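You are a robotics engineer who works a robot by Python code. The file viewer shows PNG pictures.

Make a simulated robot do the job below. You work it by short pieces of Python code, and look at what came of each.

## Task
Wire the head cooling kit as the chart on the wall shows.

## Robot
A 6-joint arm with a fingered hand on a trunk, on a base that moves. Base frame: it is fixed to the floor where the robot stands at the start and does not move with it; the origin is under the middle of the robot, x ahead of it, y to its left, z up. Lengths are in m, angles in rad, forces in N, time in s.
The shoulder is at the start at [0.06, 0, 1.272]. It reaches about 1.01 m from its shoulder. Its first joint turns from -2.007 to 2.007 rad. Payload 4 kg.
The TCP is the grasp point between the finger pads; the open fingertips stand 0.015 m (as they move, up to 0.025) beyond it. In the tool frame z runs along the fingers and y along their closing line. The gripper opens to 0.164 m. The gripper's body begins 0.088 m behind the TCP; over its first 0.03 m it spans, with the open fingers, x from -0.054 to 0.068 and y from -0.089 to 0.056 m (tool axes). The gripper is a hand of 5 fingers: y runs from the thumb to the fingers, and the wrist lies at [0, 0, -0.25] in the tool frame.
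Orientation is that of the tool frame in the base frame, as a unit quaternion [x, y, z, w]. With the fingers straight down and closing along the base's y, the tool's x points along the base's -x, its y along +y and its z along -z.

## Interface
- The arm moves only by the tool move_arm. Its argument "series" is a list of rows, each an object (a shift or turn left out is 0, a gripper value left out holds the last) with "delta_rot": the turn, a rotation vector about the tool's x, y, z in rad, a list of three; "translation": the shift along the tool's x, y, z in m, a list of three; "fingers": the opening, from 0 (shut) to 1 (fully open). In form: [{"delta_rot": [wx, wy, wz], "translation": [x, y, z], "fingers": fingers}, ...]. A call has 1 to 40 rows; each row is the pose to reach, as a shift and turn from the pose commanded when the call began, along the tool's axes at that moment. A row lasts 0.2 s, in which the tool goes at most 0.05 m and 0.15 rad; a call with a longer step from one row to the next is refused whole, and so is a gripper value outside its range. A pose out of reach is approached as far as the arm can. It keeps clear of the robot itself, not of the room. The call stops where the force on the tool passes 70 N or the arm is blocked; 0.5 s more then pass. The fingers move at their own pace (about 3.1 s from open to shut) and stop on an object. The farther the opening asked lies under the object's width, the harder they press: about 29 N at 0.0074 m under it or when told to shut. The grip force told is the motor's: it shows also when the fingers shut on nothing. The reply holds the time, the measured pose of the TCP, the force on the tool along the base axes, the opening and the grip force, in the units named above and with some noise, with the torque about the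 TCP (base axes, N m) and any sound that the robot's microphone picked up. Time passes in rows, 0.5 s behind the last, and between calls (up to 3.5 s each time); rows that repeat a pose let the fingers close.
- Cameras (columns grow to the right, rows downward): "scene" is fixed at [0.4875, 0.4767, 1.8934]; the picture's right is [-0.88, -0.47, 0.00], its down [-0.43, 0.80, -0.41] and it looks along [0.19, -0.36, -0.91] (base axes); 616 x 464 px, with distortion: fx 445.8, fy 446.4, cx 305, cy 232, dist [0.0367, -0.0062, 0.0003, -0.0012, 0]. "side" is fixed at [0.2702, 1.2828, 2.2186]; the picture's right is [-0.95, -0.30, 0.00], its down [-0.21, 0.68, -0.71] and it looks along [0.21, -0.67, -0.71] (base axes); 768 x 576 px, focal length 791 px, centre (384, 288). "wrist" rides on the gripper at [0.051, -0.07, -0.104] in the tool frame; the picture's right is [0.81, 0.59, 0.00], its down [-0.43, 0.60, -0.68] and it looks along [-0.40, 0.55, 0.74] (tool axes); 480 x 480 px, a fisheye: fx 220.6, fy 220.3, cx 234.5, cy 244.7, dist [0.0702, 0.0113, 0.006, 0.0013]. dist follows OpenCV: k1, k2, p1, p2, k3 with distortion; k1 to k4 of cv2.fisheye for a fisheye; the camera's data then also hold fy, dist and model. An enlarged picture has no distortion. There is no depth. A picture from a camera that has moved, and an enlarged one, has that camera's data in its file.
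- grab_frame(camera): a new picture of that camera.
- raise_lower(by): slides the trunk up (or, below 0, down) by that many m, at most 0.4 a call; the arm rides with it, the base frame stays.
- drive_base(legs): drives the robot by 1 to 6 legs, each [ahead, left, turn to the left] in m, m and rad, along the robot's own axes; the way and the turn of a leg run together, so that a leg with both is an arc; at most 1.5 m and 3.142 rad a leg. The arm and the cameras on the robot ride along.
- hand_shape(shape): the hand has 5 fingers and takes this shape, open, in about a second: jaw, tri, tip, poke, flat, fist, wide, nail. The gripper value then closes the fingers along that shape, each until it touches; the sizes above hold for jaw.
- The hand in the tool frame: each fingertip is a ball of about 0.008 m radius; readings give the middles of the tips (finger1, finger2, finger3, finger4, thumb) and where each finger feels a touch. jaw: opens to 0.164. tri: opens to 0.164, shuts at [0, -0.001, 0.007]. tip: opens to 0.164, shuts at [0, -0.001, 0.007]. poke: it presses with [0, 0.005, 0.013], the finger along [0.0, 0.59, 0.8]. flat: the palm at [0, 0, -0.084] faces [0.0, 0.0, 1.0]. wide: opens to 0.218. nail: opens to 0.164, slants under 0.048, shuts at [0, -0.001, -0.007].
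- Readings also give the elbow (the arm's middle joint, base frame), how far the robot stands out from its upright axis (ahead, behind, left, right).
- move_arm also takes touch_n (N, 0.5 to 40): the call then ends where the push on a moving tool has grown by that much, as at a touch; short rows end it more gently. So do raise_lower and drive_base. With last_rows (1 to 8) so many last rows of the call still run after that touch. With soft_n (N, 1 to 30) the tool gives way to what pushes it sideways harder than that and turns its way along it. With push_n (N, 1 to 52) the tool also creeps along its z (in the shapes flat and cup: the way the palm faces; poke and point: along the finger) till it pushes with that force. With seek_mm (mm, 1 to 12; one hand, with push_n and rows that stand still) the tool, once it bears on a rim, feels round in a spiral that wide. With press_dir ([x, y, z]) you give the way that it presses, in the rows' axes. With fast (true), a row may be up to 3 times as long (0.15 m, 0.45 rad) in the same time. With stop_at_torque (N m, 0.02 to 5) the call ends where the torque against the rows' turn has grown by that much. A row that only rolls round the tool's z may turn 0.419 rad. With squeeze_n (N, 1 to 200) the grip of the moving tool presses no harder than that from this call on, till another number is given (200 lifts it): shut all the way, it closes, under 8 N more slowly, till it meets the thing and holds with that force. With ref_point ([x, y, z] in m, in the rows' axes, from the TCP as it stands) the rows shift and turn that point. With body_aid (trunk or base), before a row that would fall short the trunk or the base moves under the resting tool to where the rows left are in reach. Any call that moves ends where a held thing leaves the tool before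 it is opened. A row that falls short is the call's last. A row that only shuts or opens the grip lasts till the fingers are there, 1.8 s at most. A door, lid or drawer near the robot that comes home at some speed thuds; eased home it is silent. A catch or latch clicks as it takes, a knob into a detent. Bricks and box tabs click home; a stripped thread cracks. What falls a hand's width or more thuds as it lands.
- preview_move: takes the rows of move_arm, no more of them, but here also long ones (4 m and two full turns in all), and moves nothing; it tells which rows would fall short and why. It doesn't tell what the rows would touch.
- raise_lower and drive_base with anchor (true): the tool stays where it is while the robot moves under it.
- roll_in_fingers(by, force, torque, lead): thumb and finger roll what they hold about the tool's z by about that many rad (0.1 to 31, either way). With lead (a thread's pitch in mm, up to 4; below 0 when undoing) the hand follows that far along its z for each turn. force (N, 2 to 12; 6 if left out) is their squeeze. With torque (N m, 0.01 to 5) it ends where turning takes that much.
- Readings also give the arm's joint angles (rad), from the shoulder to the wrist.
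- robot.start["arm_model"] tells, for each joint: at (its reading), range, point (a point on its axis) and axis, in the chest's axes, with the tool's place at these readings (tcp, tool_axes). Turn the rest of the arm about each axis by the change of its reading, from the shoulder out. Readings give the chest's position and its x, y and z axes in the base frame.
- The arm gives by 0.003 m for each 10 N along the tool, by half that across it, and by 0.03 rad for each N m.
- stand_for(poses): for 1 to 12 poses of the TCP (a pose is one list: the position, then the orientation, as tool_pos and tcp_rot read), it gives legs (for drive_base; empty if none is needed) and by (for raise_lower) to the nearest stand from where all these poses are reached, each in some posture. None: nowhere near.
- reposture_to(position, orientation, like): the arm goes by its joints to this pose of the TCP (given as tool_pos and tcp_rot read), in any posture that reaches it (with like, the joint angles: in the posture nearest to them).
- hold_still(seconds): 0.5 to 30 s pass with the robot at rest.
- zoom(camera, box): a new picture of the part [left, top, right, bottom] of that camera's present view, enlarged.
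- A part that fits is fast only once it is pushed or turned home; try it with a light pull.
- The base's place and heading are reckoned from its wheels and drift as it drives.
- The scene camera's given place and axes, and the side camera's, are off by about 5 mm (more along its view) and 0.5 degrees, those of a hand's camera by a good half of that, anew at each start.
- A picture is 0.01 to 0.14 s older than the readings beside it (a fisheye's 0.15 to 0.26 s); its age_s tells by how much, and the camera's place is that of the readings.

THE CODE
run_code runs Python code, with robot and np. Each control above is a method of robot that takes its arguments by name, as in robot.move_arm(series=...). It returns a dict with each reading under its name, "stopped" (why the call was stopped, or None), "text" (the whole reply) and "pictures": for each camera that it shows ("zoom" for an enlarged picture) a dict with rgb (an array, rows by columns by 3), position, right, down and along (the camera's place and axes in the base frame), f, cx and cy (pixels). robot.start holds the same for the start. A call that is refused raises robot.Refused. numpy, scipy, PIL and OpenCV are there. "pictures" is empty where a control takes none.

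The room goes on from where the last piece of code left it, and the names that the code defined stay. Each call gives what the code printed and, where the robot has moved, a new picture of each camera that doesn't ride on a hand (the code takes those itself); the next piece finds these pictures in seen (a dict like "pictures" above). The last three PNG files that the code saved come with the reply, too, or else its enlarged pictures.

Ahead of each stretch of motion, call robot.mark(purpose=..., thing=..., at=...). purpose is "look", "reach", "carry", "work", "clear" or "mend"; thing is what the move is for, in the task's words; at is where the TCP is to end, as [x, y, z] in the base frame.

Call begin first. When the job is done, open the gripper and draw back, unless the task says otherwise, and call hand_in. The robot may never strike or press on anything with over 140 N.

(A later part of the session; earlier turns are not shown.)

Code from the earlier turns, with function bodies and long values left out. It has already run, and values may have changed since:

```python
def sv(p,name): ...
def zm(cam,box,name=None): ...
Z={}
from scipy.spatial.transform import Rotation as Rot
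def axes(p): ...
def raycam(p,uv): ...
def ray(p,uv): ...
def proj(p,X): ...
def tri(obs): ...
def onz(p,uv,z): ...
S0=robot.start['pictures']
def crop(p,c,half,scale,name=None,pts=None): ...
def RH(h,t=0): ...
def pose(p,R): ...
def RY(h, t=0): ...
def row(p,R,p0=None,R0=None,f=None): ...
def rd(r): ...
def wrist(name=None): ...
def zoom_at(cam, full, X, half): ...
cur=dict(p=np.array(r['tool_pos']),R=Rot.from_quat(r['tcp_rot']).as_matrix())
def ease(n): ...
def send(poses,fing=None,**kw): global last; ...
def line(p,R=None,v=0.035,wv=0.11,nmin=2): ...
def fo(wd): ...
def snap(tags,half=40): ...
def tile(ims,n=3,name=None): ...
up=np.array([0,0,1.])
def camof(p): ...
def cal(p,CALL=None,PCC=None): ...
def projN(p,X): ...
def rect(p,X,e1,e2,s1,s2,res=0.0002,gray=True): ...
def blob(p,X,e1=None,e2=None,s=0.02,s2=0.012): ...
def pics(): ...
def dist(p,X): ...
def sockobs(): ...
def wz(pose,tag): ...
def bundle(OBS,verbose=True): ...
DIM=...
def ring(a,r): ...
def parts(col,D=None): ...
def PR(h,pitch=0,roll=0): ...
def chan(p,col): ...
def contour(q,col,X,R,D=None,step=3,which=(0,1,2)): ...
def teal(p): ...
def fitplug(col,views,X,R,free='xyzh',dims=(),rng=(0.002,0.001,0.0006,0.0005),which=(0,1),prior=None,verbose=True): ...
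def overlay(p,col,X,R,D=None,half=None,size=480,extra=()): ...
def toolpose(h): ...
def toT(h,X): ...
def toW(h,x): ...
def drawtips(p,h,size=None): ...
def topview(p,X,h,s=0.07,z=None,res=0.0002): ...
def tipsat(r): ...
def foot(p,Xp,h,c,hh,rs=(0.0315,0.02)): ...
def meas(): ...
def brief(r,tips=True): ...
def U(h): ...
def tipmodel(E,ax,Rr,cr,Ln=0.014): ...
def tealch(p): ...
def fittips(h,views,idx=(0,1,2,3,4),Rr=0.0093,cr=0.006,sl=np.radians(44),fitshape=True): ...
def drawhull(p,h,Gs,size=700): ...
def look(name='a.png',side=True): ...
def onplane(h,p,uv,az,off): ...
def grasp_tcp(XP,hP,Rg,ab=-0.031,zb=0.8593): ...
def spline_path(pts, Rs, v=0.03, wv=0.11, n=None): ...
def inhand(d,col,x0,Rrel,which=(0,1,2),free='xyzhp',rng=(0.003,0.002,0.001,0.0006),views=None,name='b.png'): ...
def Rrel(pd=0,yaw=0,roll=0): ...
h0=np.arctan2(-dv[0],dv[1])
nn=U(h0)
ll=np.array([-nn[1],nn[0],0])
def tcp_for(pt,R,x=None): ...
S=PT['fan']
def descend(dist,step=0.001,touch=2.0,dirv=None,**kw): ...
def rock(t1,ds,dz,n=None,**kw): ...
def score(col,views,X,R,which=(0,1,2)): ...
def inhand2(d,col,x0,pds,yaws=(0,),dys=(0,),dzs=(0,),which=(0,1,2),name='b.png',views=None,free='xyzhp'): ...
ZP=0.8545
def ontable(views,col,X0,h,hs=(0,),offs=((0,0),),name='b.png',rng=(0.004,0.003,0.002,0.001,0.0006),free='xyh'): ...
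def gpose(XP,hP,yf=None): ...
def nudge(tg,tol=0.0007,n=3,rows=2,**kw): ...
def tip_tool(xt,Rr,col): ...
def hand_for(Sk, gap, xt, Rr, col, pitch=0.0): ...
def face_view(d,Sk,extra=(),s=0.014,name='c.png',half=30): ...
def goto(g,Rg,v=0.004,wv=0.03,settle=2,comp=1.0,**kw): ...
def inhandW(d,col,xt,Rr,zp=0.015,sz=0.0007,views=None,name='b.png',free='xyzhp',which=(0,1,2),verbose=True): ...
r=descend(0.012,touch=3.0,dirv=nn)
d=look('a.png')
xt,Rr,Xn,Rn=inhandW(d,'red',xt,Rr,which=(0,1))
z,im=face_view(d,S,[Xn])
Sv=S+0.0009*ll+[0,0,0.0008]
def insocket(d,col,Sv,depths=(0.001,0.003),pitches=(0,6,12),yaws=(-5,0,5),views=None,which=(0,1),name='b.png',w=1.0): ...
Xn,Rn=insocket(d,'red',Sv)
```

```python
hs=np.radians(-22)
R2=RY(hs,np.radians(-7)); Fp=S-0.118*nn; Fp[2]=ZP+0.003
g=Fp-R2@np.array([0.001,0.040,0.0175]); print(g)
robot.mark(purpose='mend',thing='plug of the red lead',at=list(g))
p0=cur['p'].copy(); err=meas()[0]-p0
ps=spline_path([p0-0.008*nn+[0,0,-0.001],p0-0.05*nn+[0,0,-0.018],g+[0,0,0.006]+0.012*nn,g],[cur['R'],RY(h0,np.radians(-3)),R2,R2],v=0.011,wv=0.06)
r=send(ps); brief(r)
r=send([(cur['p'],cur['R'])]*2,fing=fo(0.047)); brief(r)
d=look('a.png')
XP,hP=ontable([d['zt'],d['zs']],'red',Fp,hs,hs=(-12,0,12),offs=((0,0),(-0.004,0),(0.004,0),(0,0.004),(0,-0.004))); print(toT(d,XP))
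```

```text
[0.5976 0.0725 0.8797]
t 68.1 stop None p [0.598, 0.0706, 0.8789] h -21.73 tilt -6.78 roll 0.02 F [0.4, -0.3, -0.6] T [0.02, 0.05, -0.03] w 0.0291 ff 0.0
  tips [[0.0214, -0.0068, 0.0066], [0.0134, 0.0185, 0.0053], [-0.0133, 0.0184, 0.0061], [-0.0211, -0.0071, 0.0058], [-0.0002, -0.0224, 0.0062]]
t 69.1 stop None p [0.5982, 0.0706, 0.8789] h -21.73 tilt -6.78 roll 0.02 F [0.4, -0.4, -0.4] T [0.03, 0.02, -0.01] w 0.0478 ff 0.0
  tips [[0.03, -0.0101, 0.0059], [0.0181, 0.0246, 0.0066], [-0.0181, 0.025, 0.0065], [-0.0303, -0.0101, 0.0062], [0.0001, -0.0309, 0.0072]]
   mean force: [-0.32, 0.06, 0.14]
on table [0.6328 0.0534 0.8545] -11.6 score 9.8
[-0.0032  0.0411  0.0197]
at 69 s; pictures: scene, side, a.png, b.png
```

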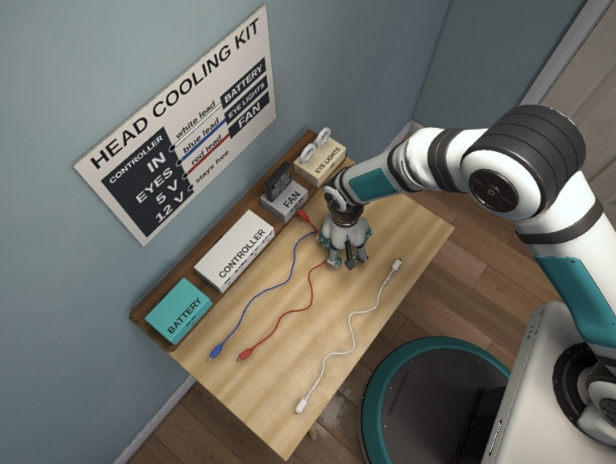

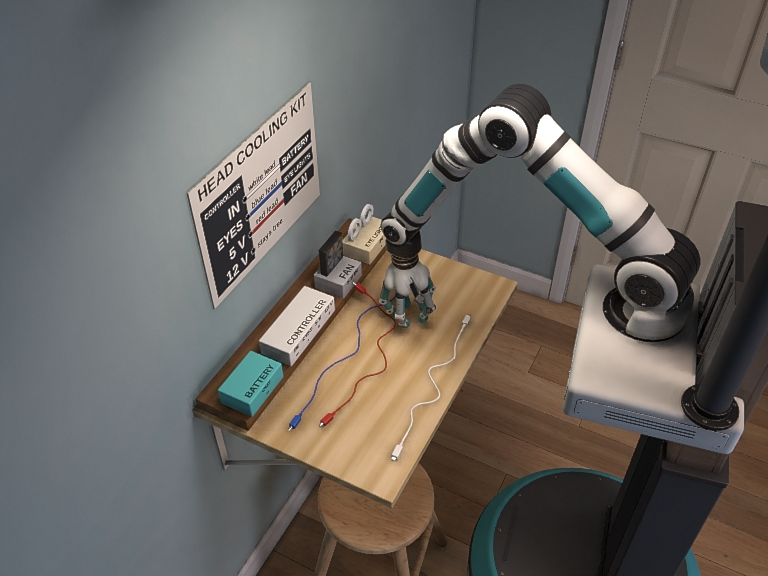

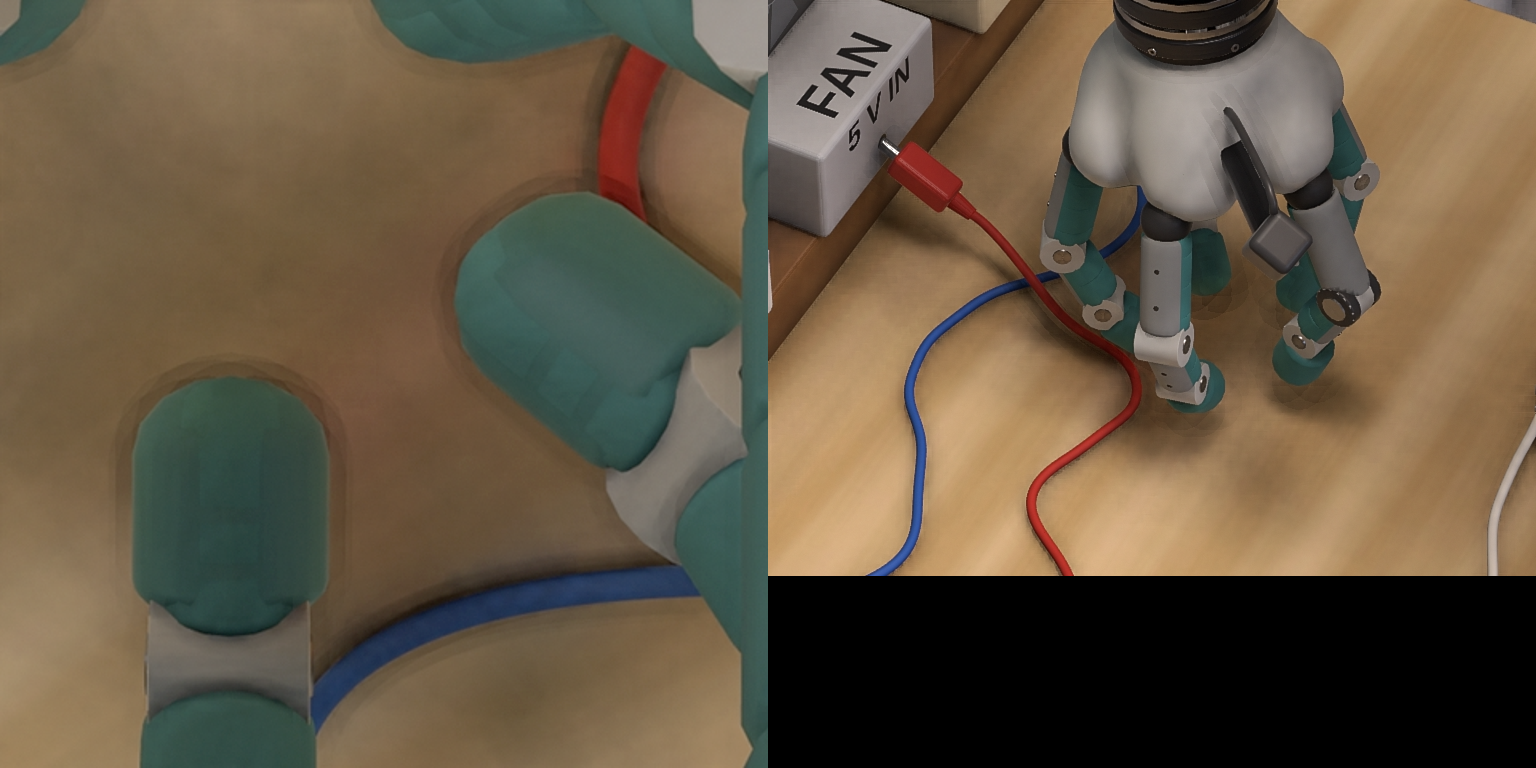

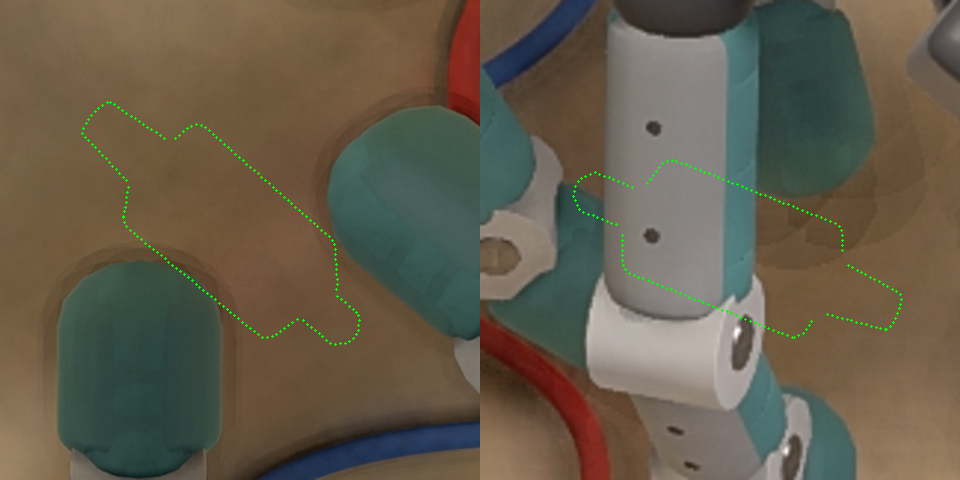

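```python
zs=zoom_at('side',S0['side'],S-0.02*nn,64); zc=zoom_at('scene',S0['scene'],S-0.02*nn,52)
Rp=PR(h0,np.radians(10)); X=S+Rp[:,0]*(-0.008)
X,Rp,_=fitplug('red',[zs,zc],X,Rp,free='xyzhp',rng=(0.003,0.002,0.001,0.0006))
def rel(X,Sk): e=np.array(X)-Sk; return np.array([e@nn,e@ll,e[2]])
print('face',rel(X,S),'tip',rel(X+Rp[:,0]*0.0095,S),'rear',rel(X-Rp[:,0]*0.0272,S))
tile([overlay(v,'red',X,Rp,size=700) for v in (zs,zc)],2,'a.png');
```

```text
red X [0.7374 0.0476 0.9055] h,pitch,roll [-4.81 19.11 -1.35] n [15, 29] med 0.39 {}
face [-0.013   0.007   0.0101] tip [-0.0041  0.0079  0.0132] rear [-0.0386  0.0046  0.0012]
at 69 s; pictures: a.png
```

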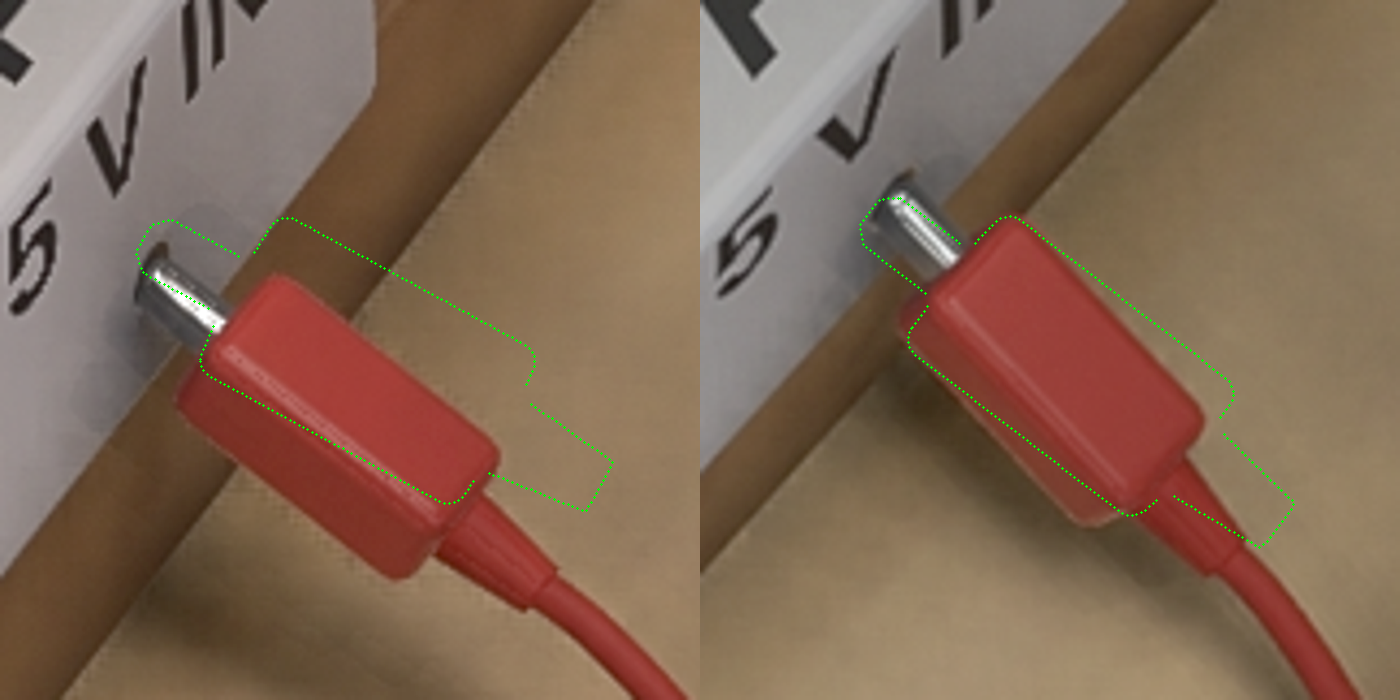

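```python
def hanging(col,Sk,views,depths=(0.001,0.004),pitches=(0,10,20,30),yaws=(-12,0),name='a.png',free='xyzhp'):
    best=[]
    for dp in depths:
        for pt in pitches:
            for yw in yaws:
                Rp=PR(h0+np.radians(yw),np.radians(pt)); X=Sk+Rp[:,0]*(dp-DIM[col]['pin'])
                X,Rp,_=fitplug(col,views,X,Rp,free=free,rng=(0.003,0.002,0.001,0.0006),verbose=False)
                best.append((score(col,views,X,Rp,(0,1)),X,Rp))
    best.sort(key=lambda b:-b[0]); sc,X,Rp=best[0]; e=Rot.from_matrix(Rp).as_euler('ZYX')
    print('score',[round(b[0],1) for b in best[:3]],'yaw,pitch,roll',np.round(np.degrees([e[0]-h0,-e[1],e[2]]),1),'face',rel(X,Sk),'tip',rel(X+Rp[:,0]*DIM[col]['pin'],Sk),'rear',rel(X-Rp[:,0]*DIM[col]['L'],Sk))
    if name: tile([overlay(v,col,X,Rp,size=600) for v in views],3,name)
    return X,Rp
X,Rp=hanging('red',S,[zs,zc],free='xyzhpr')
print(blob(Z['side_fan'],S),proj(cal(zs),S),proj(cal(zc),S))
```

```text
score [np.float64(58.4), np.float64(58.4), np.float64(58.0)] yaw,pitch,roll [-3.5 24.8 -2.8] face [-0.0073  0.0004 -0.0042] tip [ 0.0013 -0.0001 -0.0002] rear [-0.032   0.0019 -0.0156]
(array([257.7099, 435.03  ]), (68, 66), array([-0.4603,  0.1857])) [359.7649 260.9237] [282.8582 191.3139]
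at 69 s; pictures: a.png
```

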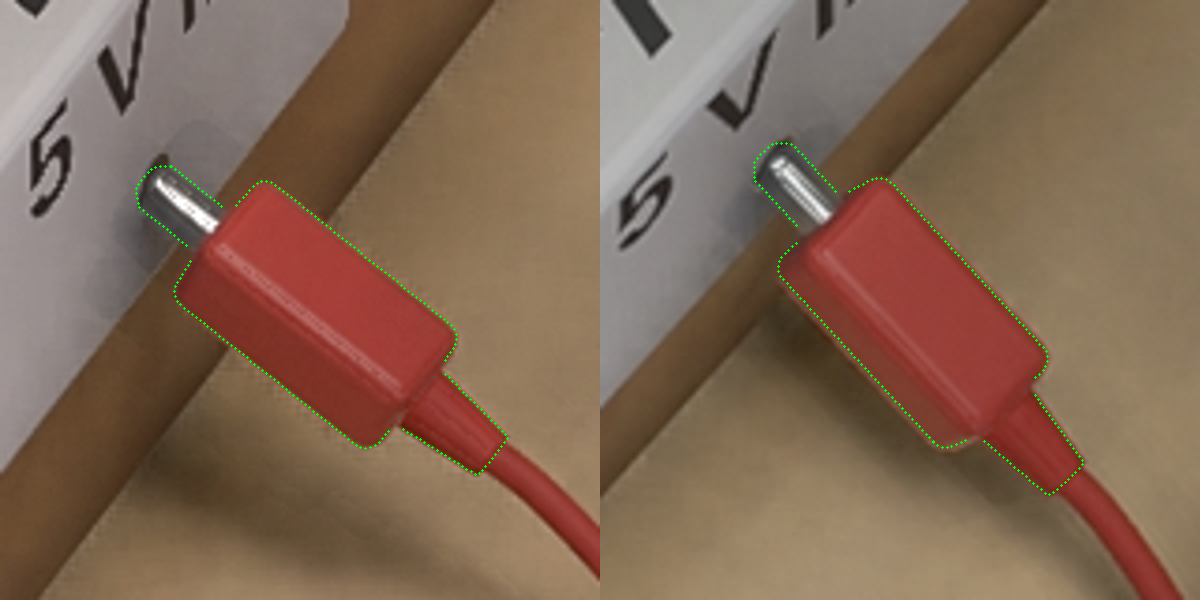

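```python
Xh,Rh=X.copy(),Rp.copy(); axh=Rh[:,0]; TIP=Xh+axh*0.0095
PADC=np.array([-0.0004,0.0185,0.0088])   # middle of the two pad centres at opening 0.027
hh=np.arctan2(axh[1],axh[0])
Rg=RY(hh,np.radians(15)); g=tcp_for(Xh-0.0362*axh,Rg,PADC); print(g)
robot.mark(purpose='reach',thing='plug of the red lead',at=list(g))
p0=cur['p'].copy(); err=meas()[0]-p0; g=g-err*0.5
ps=spline_path([p0+[0,0,0.03],g+[0,0,0.028]-0.012*nn,g],[cur['R'],Rg,Rg],v=0.013,wv=0.08); ps+=[ps[-1]]*2
r=send(ps,fing=fo(0.046)); brief(r)
d=look('a.png')
X2,R2,_=fitplug('red',[d['zt']],Xh,Rh,free='xy',rng=(0.003,0.002,0.001,0.0006)); print(rel(X2,Xh))
pr=X2-0.0362*axh; print('target pad point in tool',toT(d,pr))
tile([overlay(v,'red',X2,R2,size=600) for v in (d['zt'],d['zs'])],2,'b.png');
```

```text
[0.6904 0.053  0.8797]
t 71.8 stop None p [0.6902, 0.0527, 0.8793] h -13.88 tilt 14.69 roll 0.31 F [-0.2, -0.3, 0.1] T [0.0, 0.01, 0.04] w 0.0463 ff 0.0
  tips [[0.03, -0.0101, 0.0059], [0.0181, 0.0246, 0.0066], [-0.0181, 0.025, 0.0065], [-0.0291, -0.0103, 0.0066], [0.0004, -0.0312, 0.0062]]
   mean force: [0.37, -0.07, -0.05]
red X [0.7414 0.0396 0.8912] h,pitch,roll [-13.72  24.82  -2.76] n [162] med 0.51 {}
[-0.0003 -0.0005  0.    ]
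target pad point in tool [-0.0006  0.0185  0.0082]
at 72 s; pictures: scene, side, a.png, b.png
```

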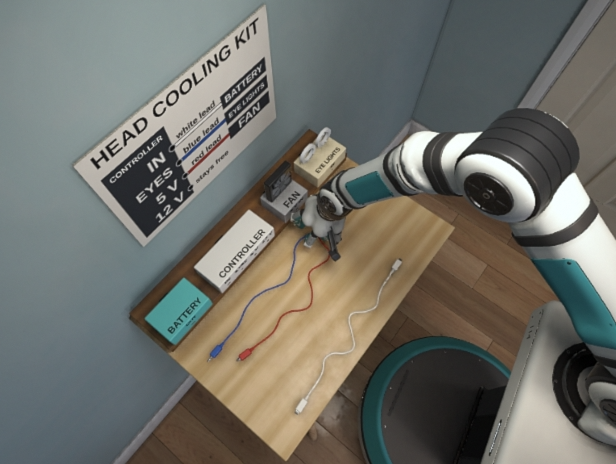

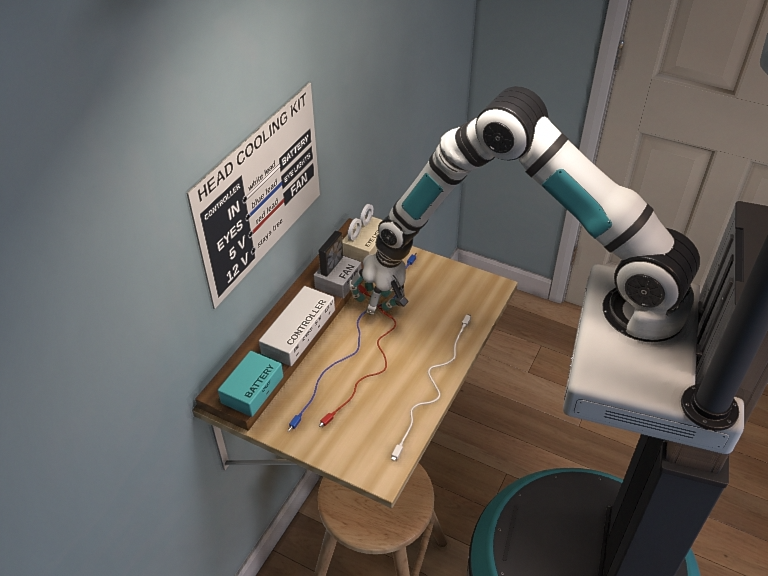

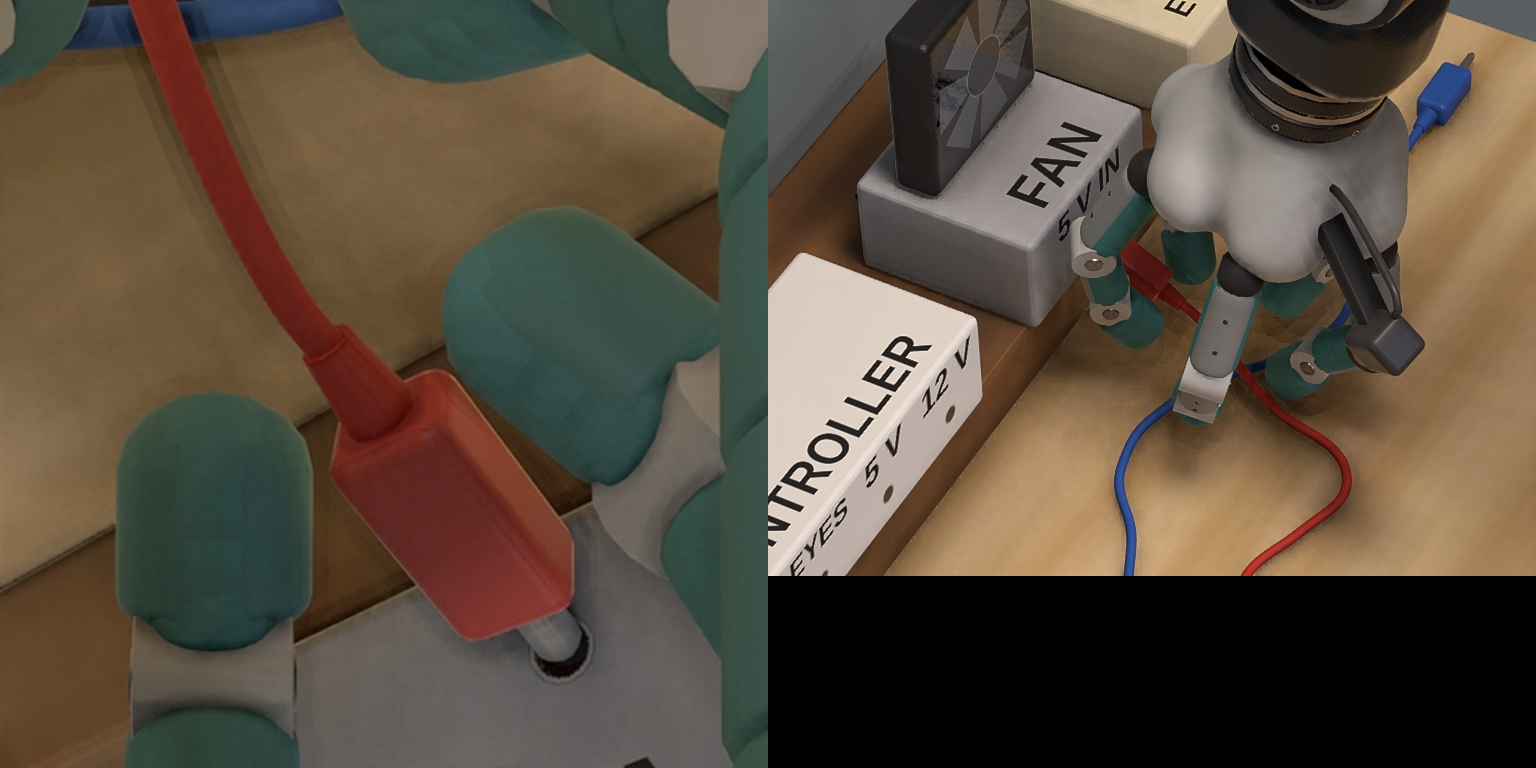

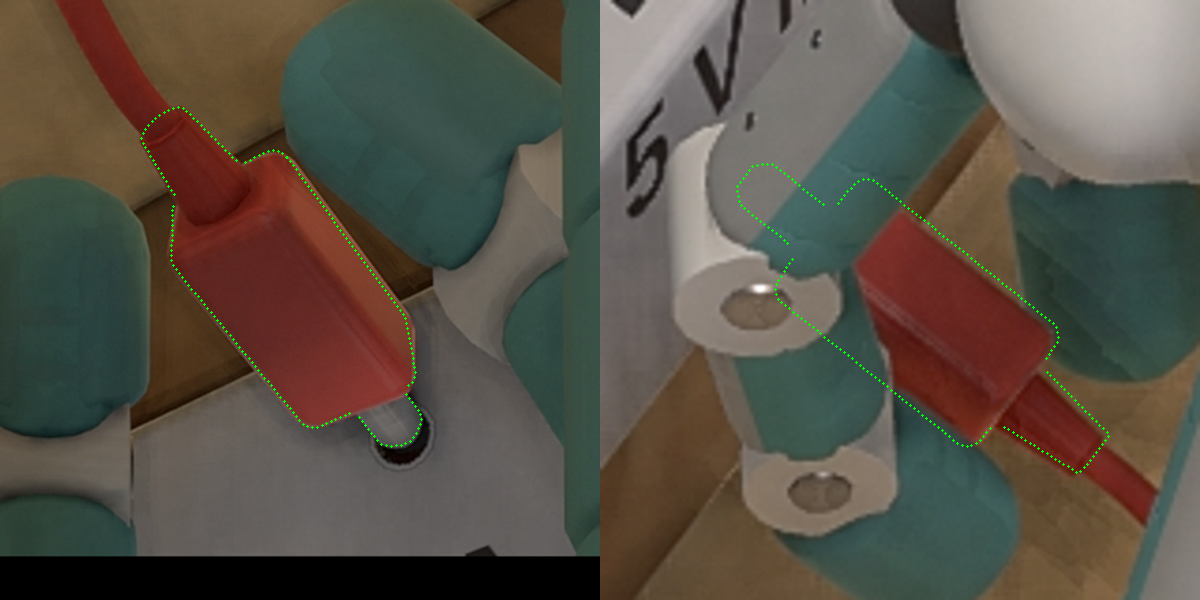

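```python
robot.mark(purpose='work',thing='plug of the red lead into the fan',at=list(meas()[0]+0.005*axh))
r=send([(cur['p']+0.001*axh,cur['R']),(cur['p']+0.002*axh,cur['R'])],fing=fo(0.026)); brief(r)
r=descend(0.008,touch=2.5,dirv=axh); brief(r)
d=look('a.png')
X2,R2=insocket(d,'red',S-0.0005*ll,depths=(0.0013,0.003),pitches=(15,25),yaws=(-4,))
```

```text
t 72.7 stop None p [0.6904, 0.0536, 0.8817] h -13.88 tilt 14.69 roll 0.31 F [-0.3, -0.2, -0.1] T [0.0, 0.01, -0.02] w 0.03 ff 1.0
  tips [[0.021, -0.0071, 0.0065], [0.0127, 0.0187, 0.006], [-0.0144, 0.0187, 0.0061], [-0.0229, -0.0074, 0.0071], [-0.0002, -0.0231, 0.0055]]
t 74.8 stop None p [0.6981, 0.0494, 0.8832] h -13.86 tilt 14.62 roll 0.22 F [-2.3, -0.3, -0.9] T [-0.04, -0.01, -0.03] w 0.0256 ff 0.1
  tips [[0.0195, -0.0062, 0.0058], [0.0124, 0.0179, 0.0068], [-0.0133, 0.0156, 0.006], [-0.0196, -0.0077, 0.0053], [0.0006, -0.0204, 0.0067]]
   touch: [-, [0.0062, 0.0179, 0.0071], [-0.008, 0.019, 0.0048], -, -]
 score 12.7 gap to face 0.0095 l,z 0.0013 -0.0014 yaw -7.9 pitch 8.3 in tool [0.0016 0.0438 0.0002]
 score 43.0 gap to face 0.0075 l,z 0.0011 -0.0042 yaw 0.5 pitch 29.0 in tool [0.0016 0.0451 0.0035]
 score 43.5 gap to face 0.0076 l,z 0.0012 -0.0042 yaw 0.2 pitch 28.6 in tool [0.0016 0.045  0.0035]
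at 75 s; pictures: scene, side, a.png, b.png
```

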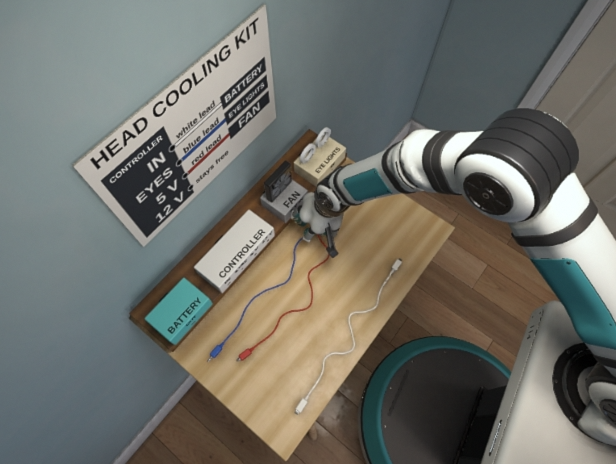

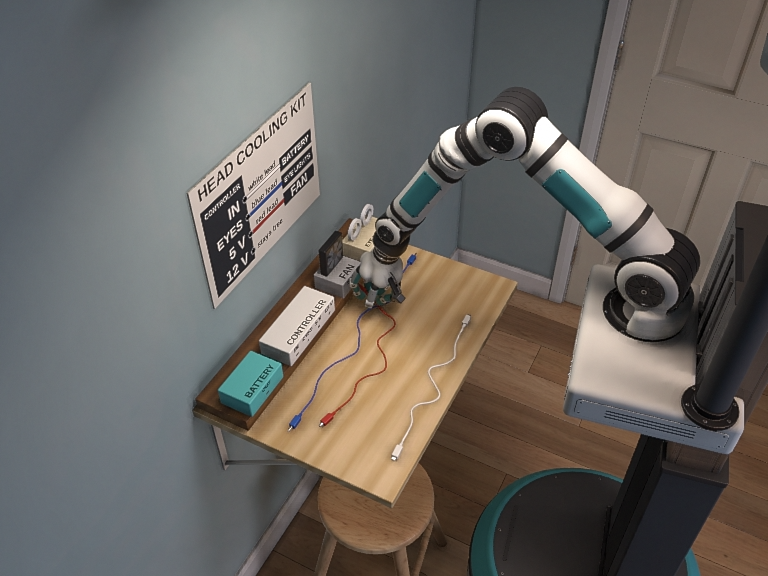

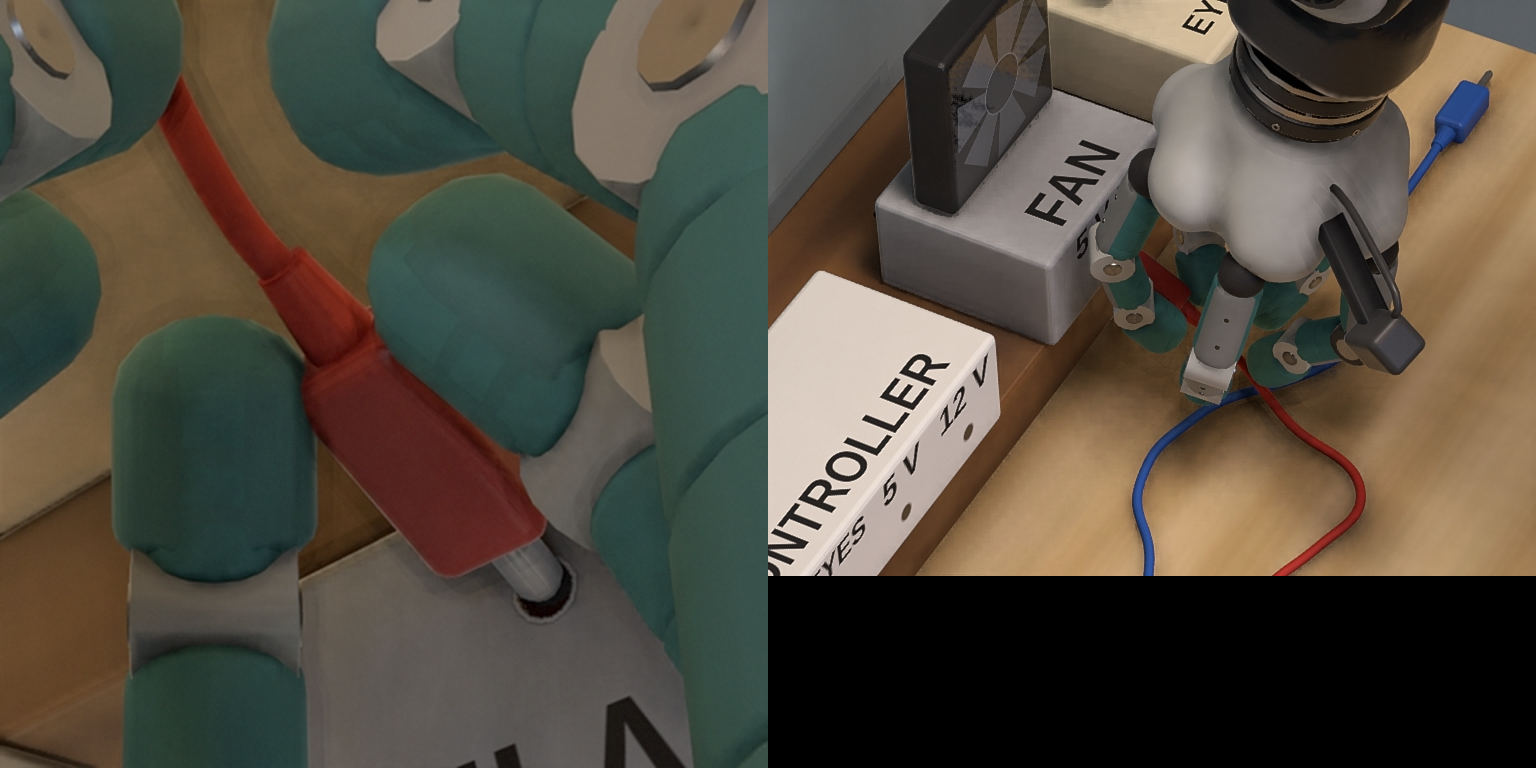

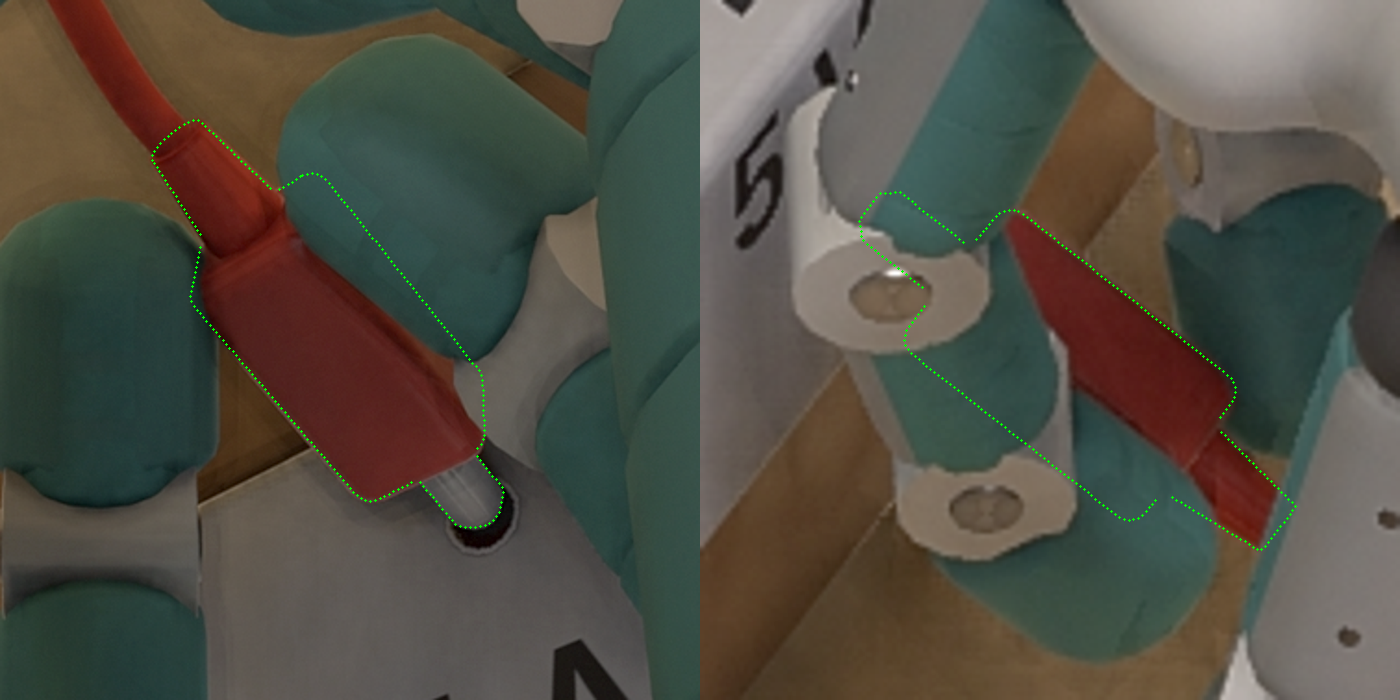

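```python
def swing(pivot,dplug,dhand,adv=0.0,dyaw=0.0,n=6,**kw):
    # the pad point circles the pivot by dplug (towards level), the hand's tilt changes by -dhand
    p,R=meas(); err=p-cur['p']; B0=cur['p']+cur['R']@PADC; pv=pivot-err; R0=cur['R'].copy(); ps=[]
    for s in ease(n):
        Q=Rot.from_rotvec(up*dyaw*s).as_matrix()
        B=pv+Q@Rot.from_rotvec(ll*dplug*s).as_matrix()@(B0-pv)+adv*s*nn
        Rr_=Q@Rot.from_rotvec(ll*dhand*s).as_matrix()@R0
        ps.append((B-Rr_@PADC,Rr_))
    return send(ps+[ps[-1]],**kw)
r=swing(S+0.0005*nn,np.radians(20),np.radians(17),adv=0.002,dyaw=np.radians(2)); brief(r)
d=look('a.png')
z,im=face_view(d,S)
X2,R2=insocket(d,'red',S,depths=(0.0013,0.003),pitches=(6,14),yaws=(0,))
```

```text
t 76.7 stop None p [0.6963, 0.0469, 0.9037] h -11.62 tilt -1.96 roll -0.77 F [-2.6, -0.5, -0.4] T [0.03, -0.02, -0.02] w 0.0256 ff 0.1
  tips [[0.0195, -0.0062, 0.0058], [0.0125, 0.0169, 0.0067], [-0.0127, 0.0156, 0.0064], [-0.0196, -0.0077, 0.0053], [0.0006, -0.0204, 0.0067]]
   touch: [-, [0.0061, 0.0176, 0.0066], [-0.0083, 0.0193, 0.0059], -, -]
 score 37.7 gap to face 0.0067 l,z -0.0003 -0.0011 yaw 2.9 pitch 10.8 in tool [0.0018 0.0468 0.0078]
 score 37.7 gap to face 0.0068 l,z -0.0004 -0.0012 yaw 2.9 pitch 10.9 in tool [0.0018 0.0468 0.0078]
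 score 38.9 gap to face 0.0074 l,z 0.0 -0.0006 yaw 0.2 pitch 5.0 in tool [0.0022 0.0462 0.0073]
at 77 s; pictures: scene, side, a.png, c.png, b.png
```

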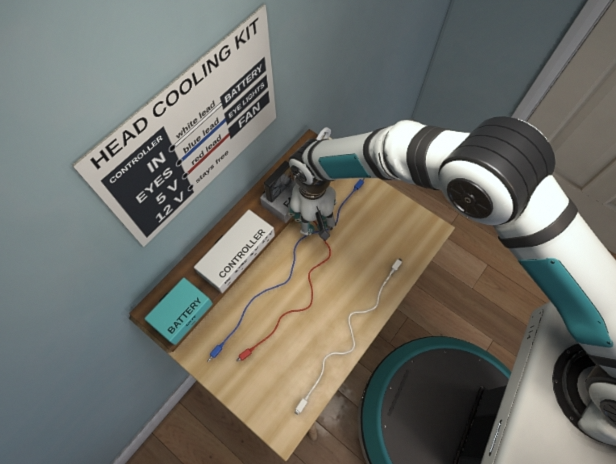

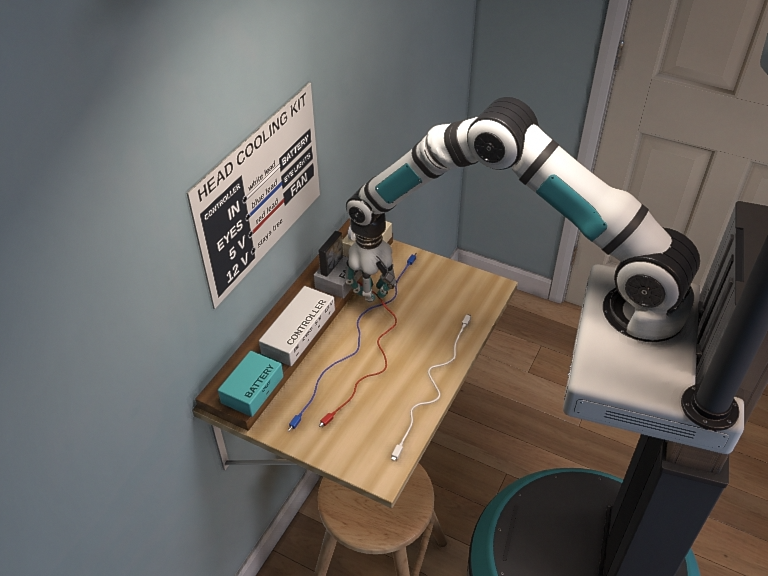

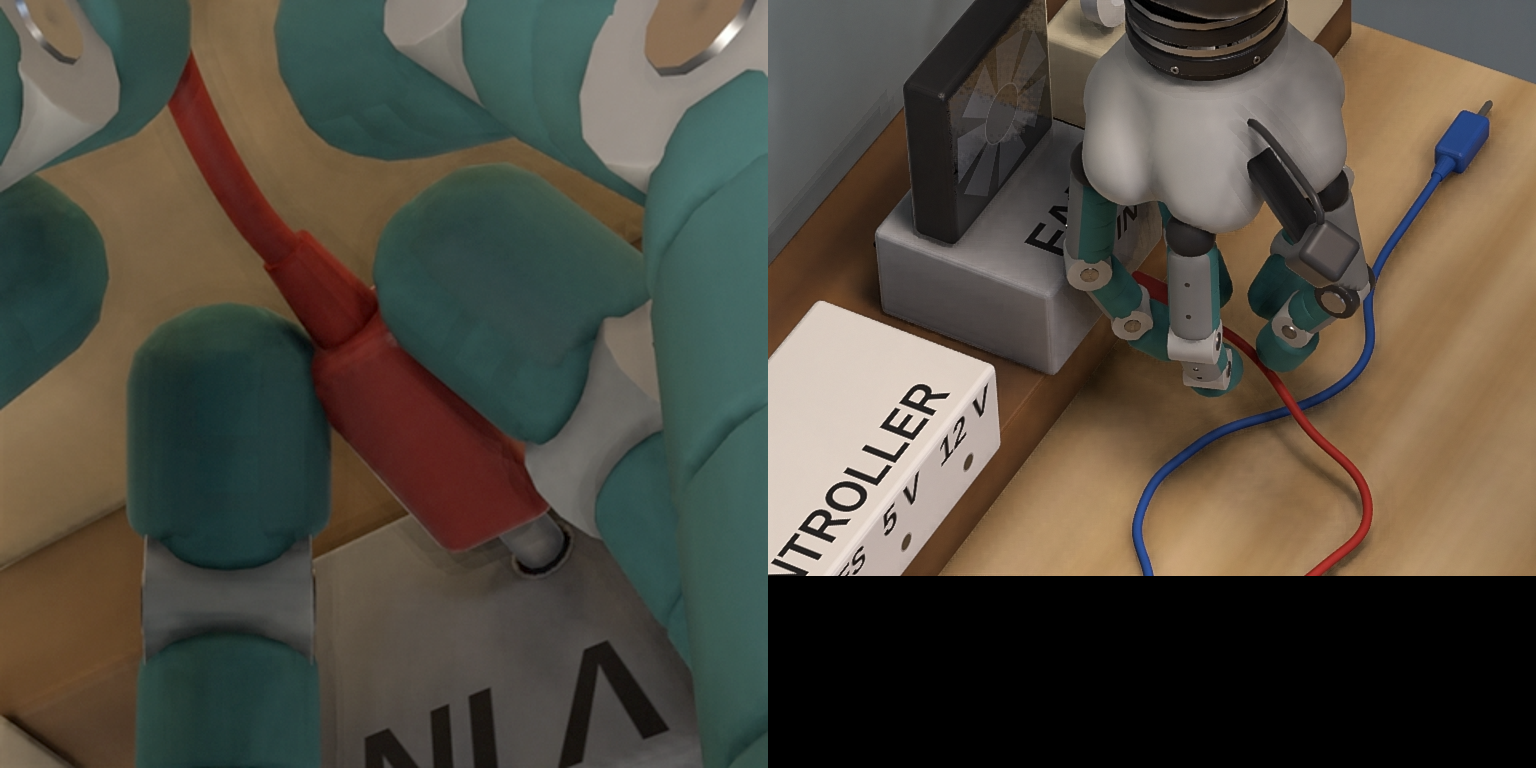

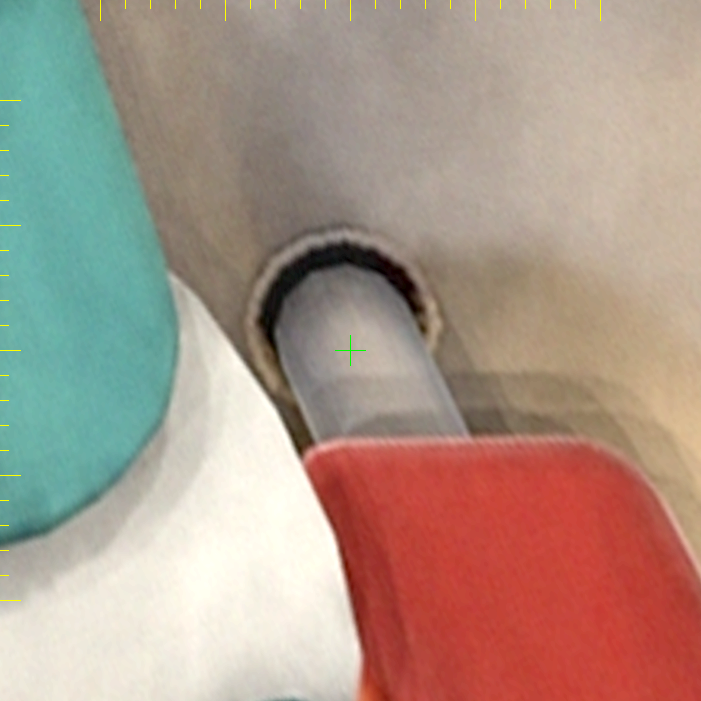

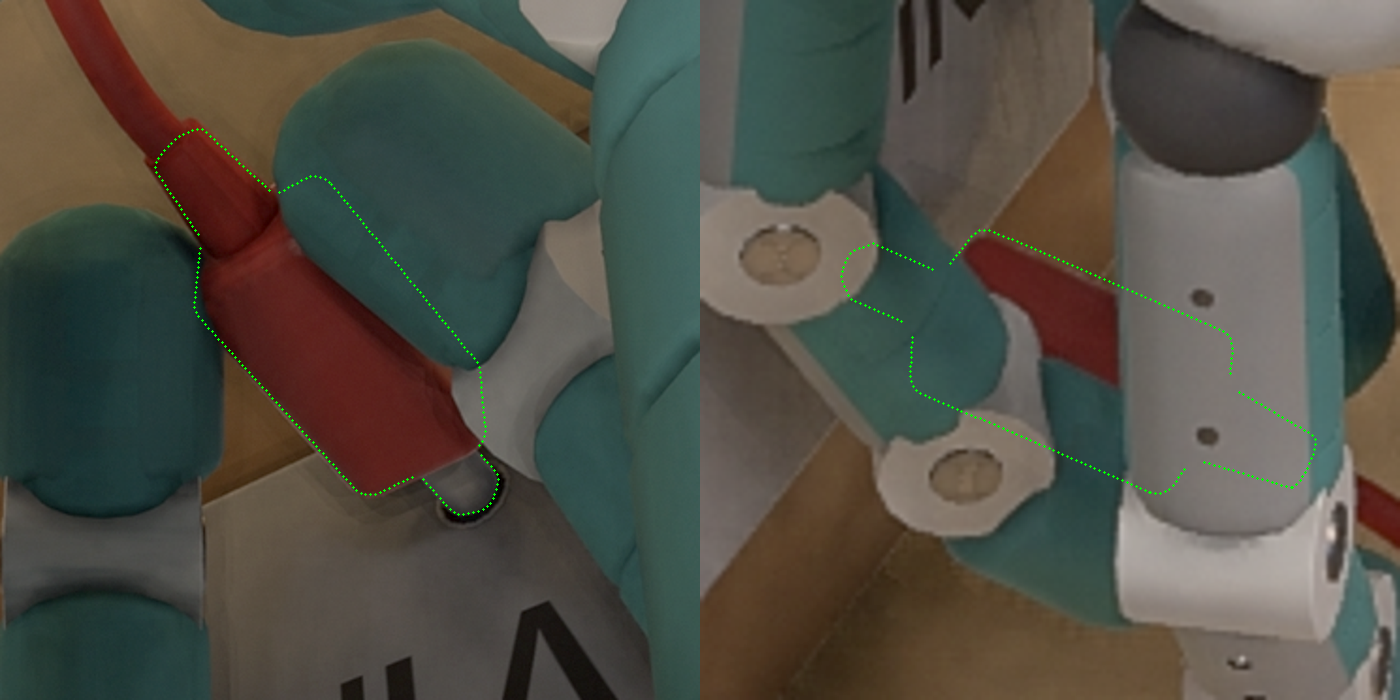

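```python
r=swing(S+0.001*nn,np.radians(6),np.radians(0),adv=0.001,n=3); brief(r)
r=descend(0.009,touch=5.0,dirv=nn); brief(r)
d=look('a.png')
z,im=face_view(d,S)
X2,R2=insocket(d,'red',S+[0,0,0.001],depths=(0.003,0.006,0.009),pitches=(0,6),yaws=(0,))
```

```text
t 78.0 stop None p [0.6978, 0.0485, 0.9067] h -11.62 tilt -2.21 roll -0.71 F [-4.1, -0.2, 0.4] T [0.02, 0.02, -0.08] w 0.0262 ff 0.1
  tips [[0.0195, -0.0062, 0.0058], [0.0129, 0.0172, 0.0062], [-0.0129, 0.0175, 0.0061], [-0.0196, -0.0077, 0.0053], [0.0006, -0.0204, 0.0067]]
   touch: [-, [0.0071, 0.0179, 0.0063], [-0.0073, 0.0191, 0.0054], -, -]
t 80.3 stop stopped in row 9: the force on the tool changed by as much as was asked; the commanded pose now lies on the row's line, as far along as the tool got p [0.7022, 0.0473, 0.9056] h -11.62 tilt -2.28 roll -0.8 F [-4.9, 0.4, 0.0] T [0.05, -0.02, -0.01] w 0.0258 ff 0.0
  tips [[0.0195, -0.0062, 0.0058], [0.0135, 0.0159, 0.0064], [-0.0141, 0.0192, 0.0072], [-0.0196, -0.0077, 0.0053], [0.0006, -0.0204, 0.0067]]
   touch: [-, [0.0074, 0.0154, 0.0066], [-0.0074, 0.0185, 0.0067], -, -]
   stopped in row 9: the force on the tool changed by as much as was asked; the commanded pose now lies on the row's line, as far along as the tool got
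 score 27.3 gap to face 0.0081 l,z 0.0007 0.0006 yaw -5.8 pitch -3.8 in tool [0.0013 0.0398 0.0069]
 score 29.0 gap to face 0.0065 l,z 0.0002 -0.0004 yaw -2.4 pitch 3.9 in tool [0.0009 0.0415 0.0079]
 score 29.4 gap to face 0.0064 l,z 0.0002 -0.0004 yaw -2.1 pitch 4.3 in tool [0.0009 0.0416 0.0079]
at 80 s; pictures: scene, side, a.png, c.png, b.png
```

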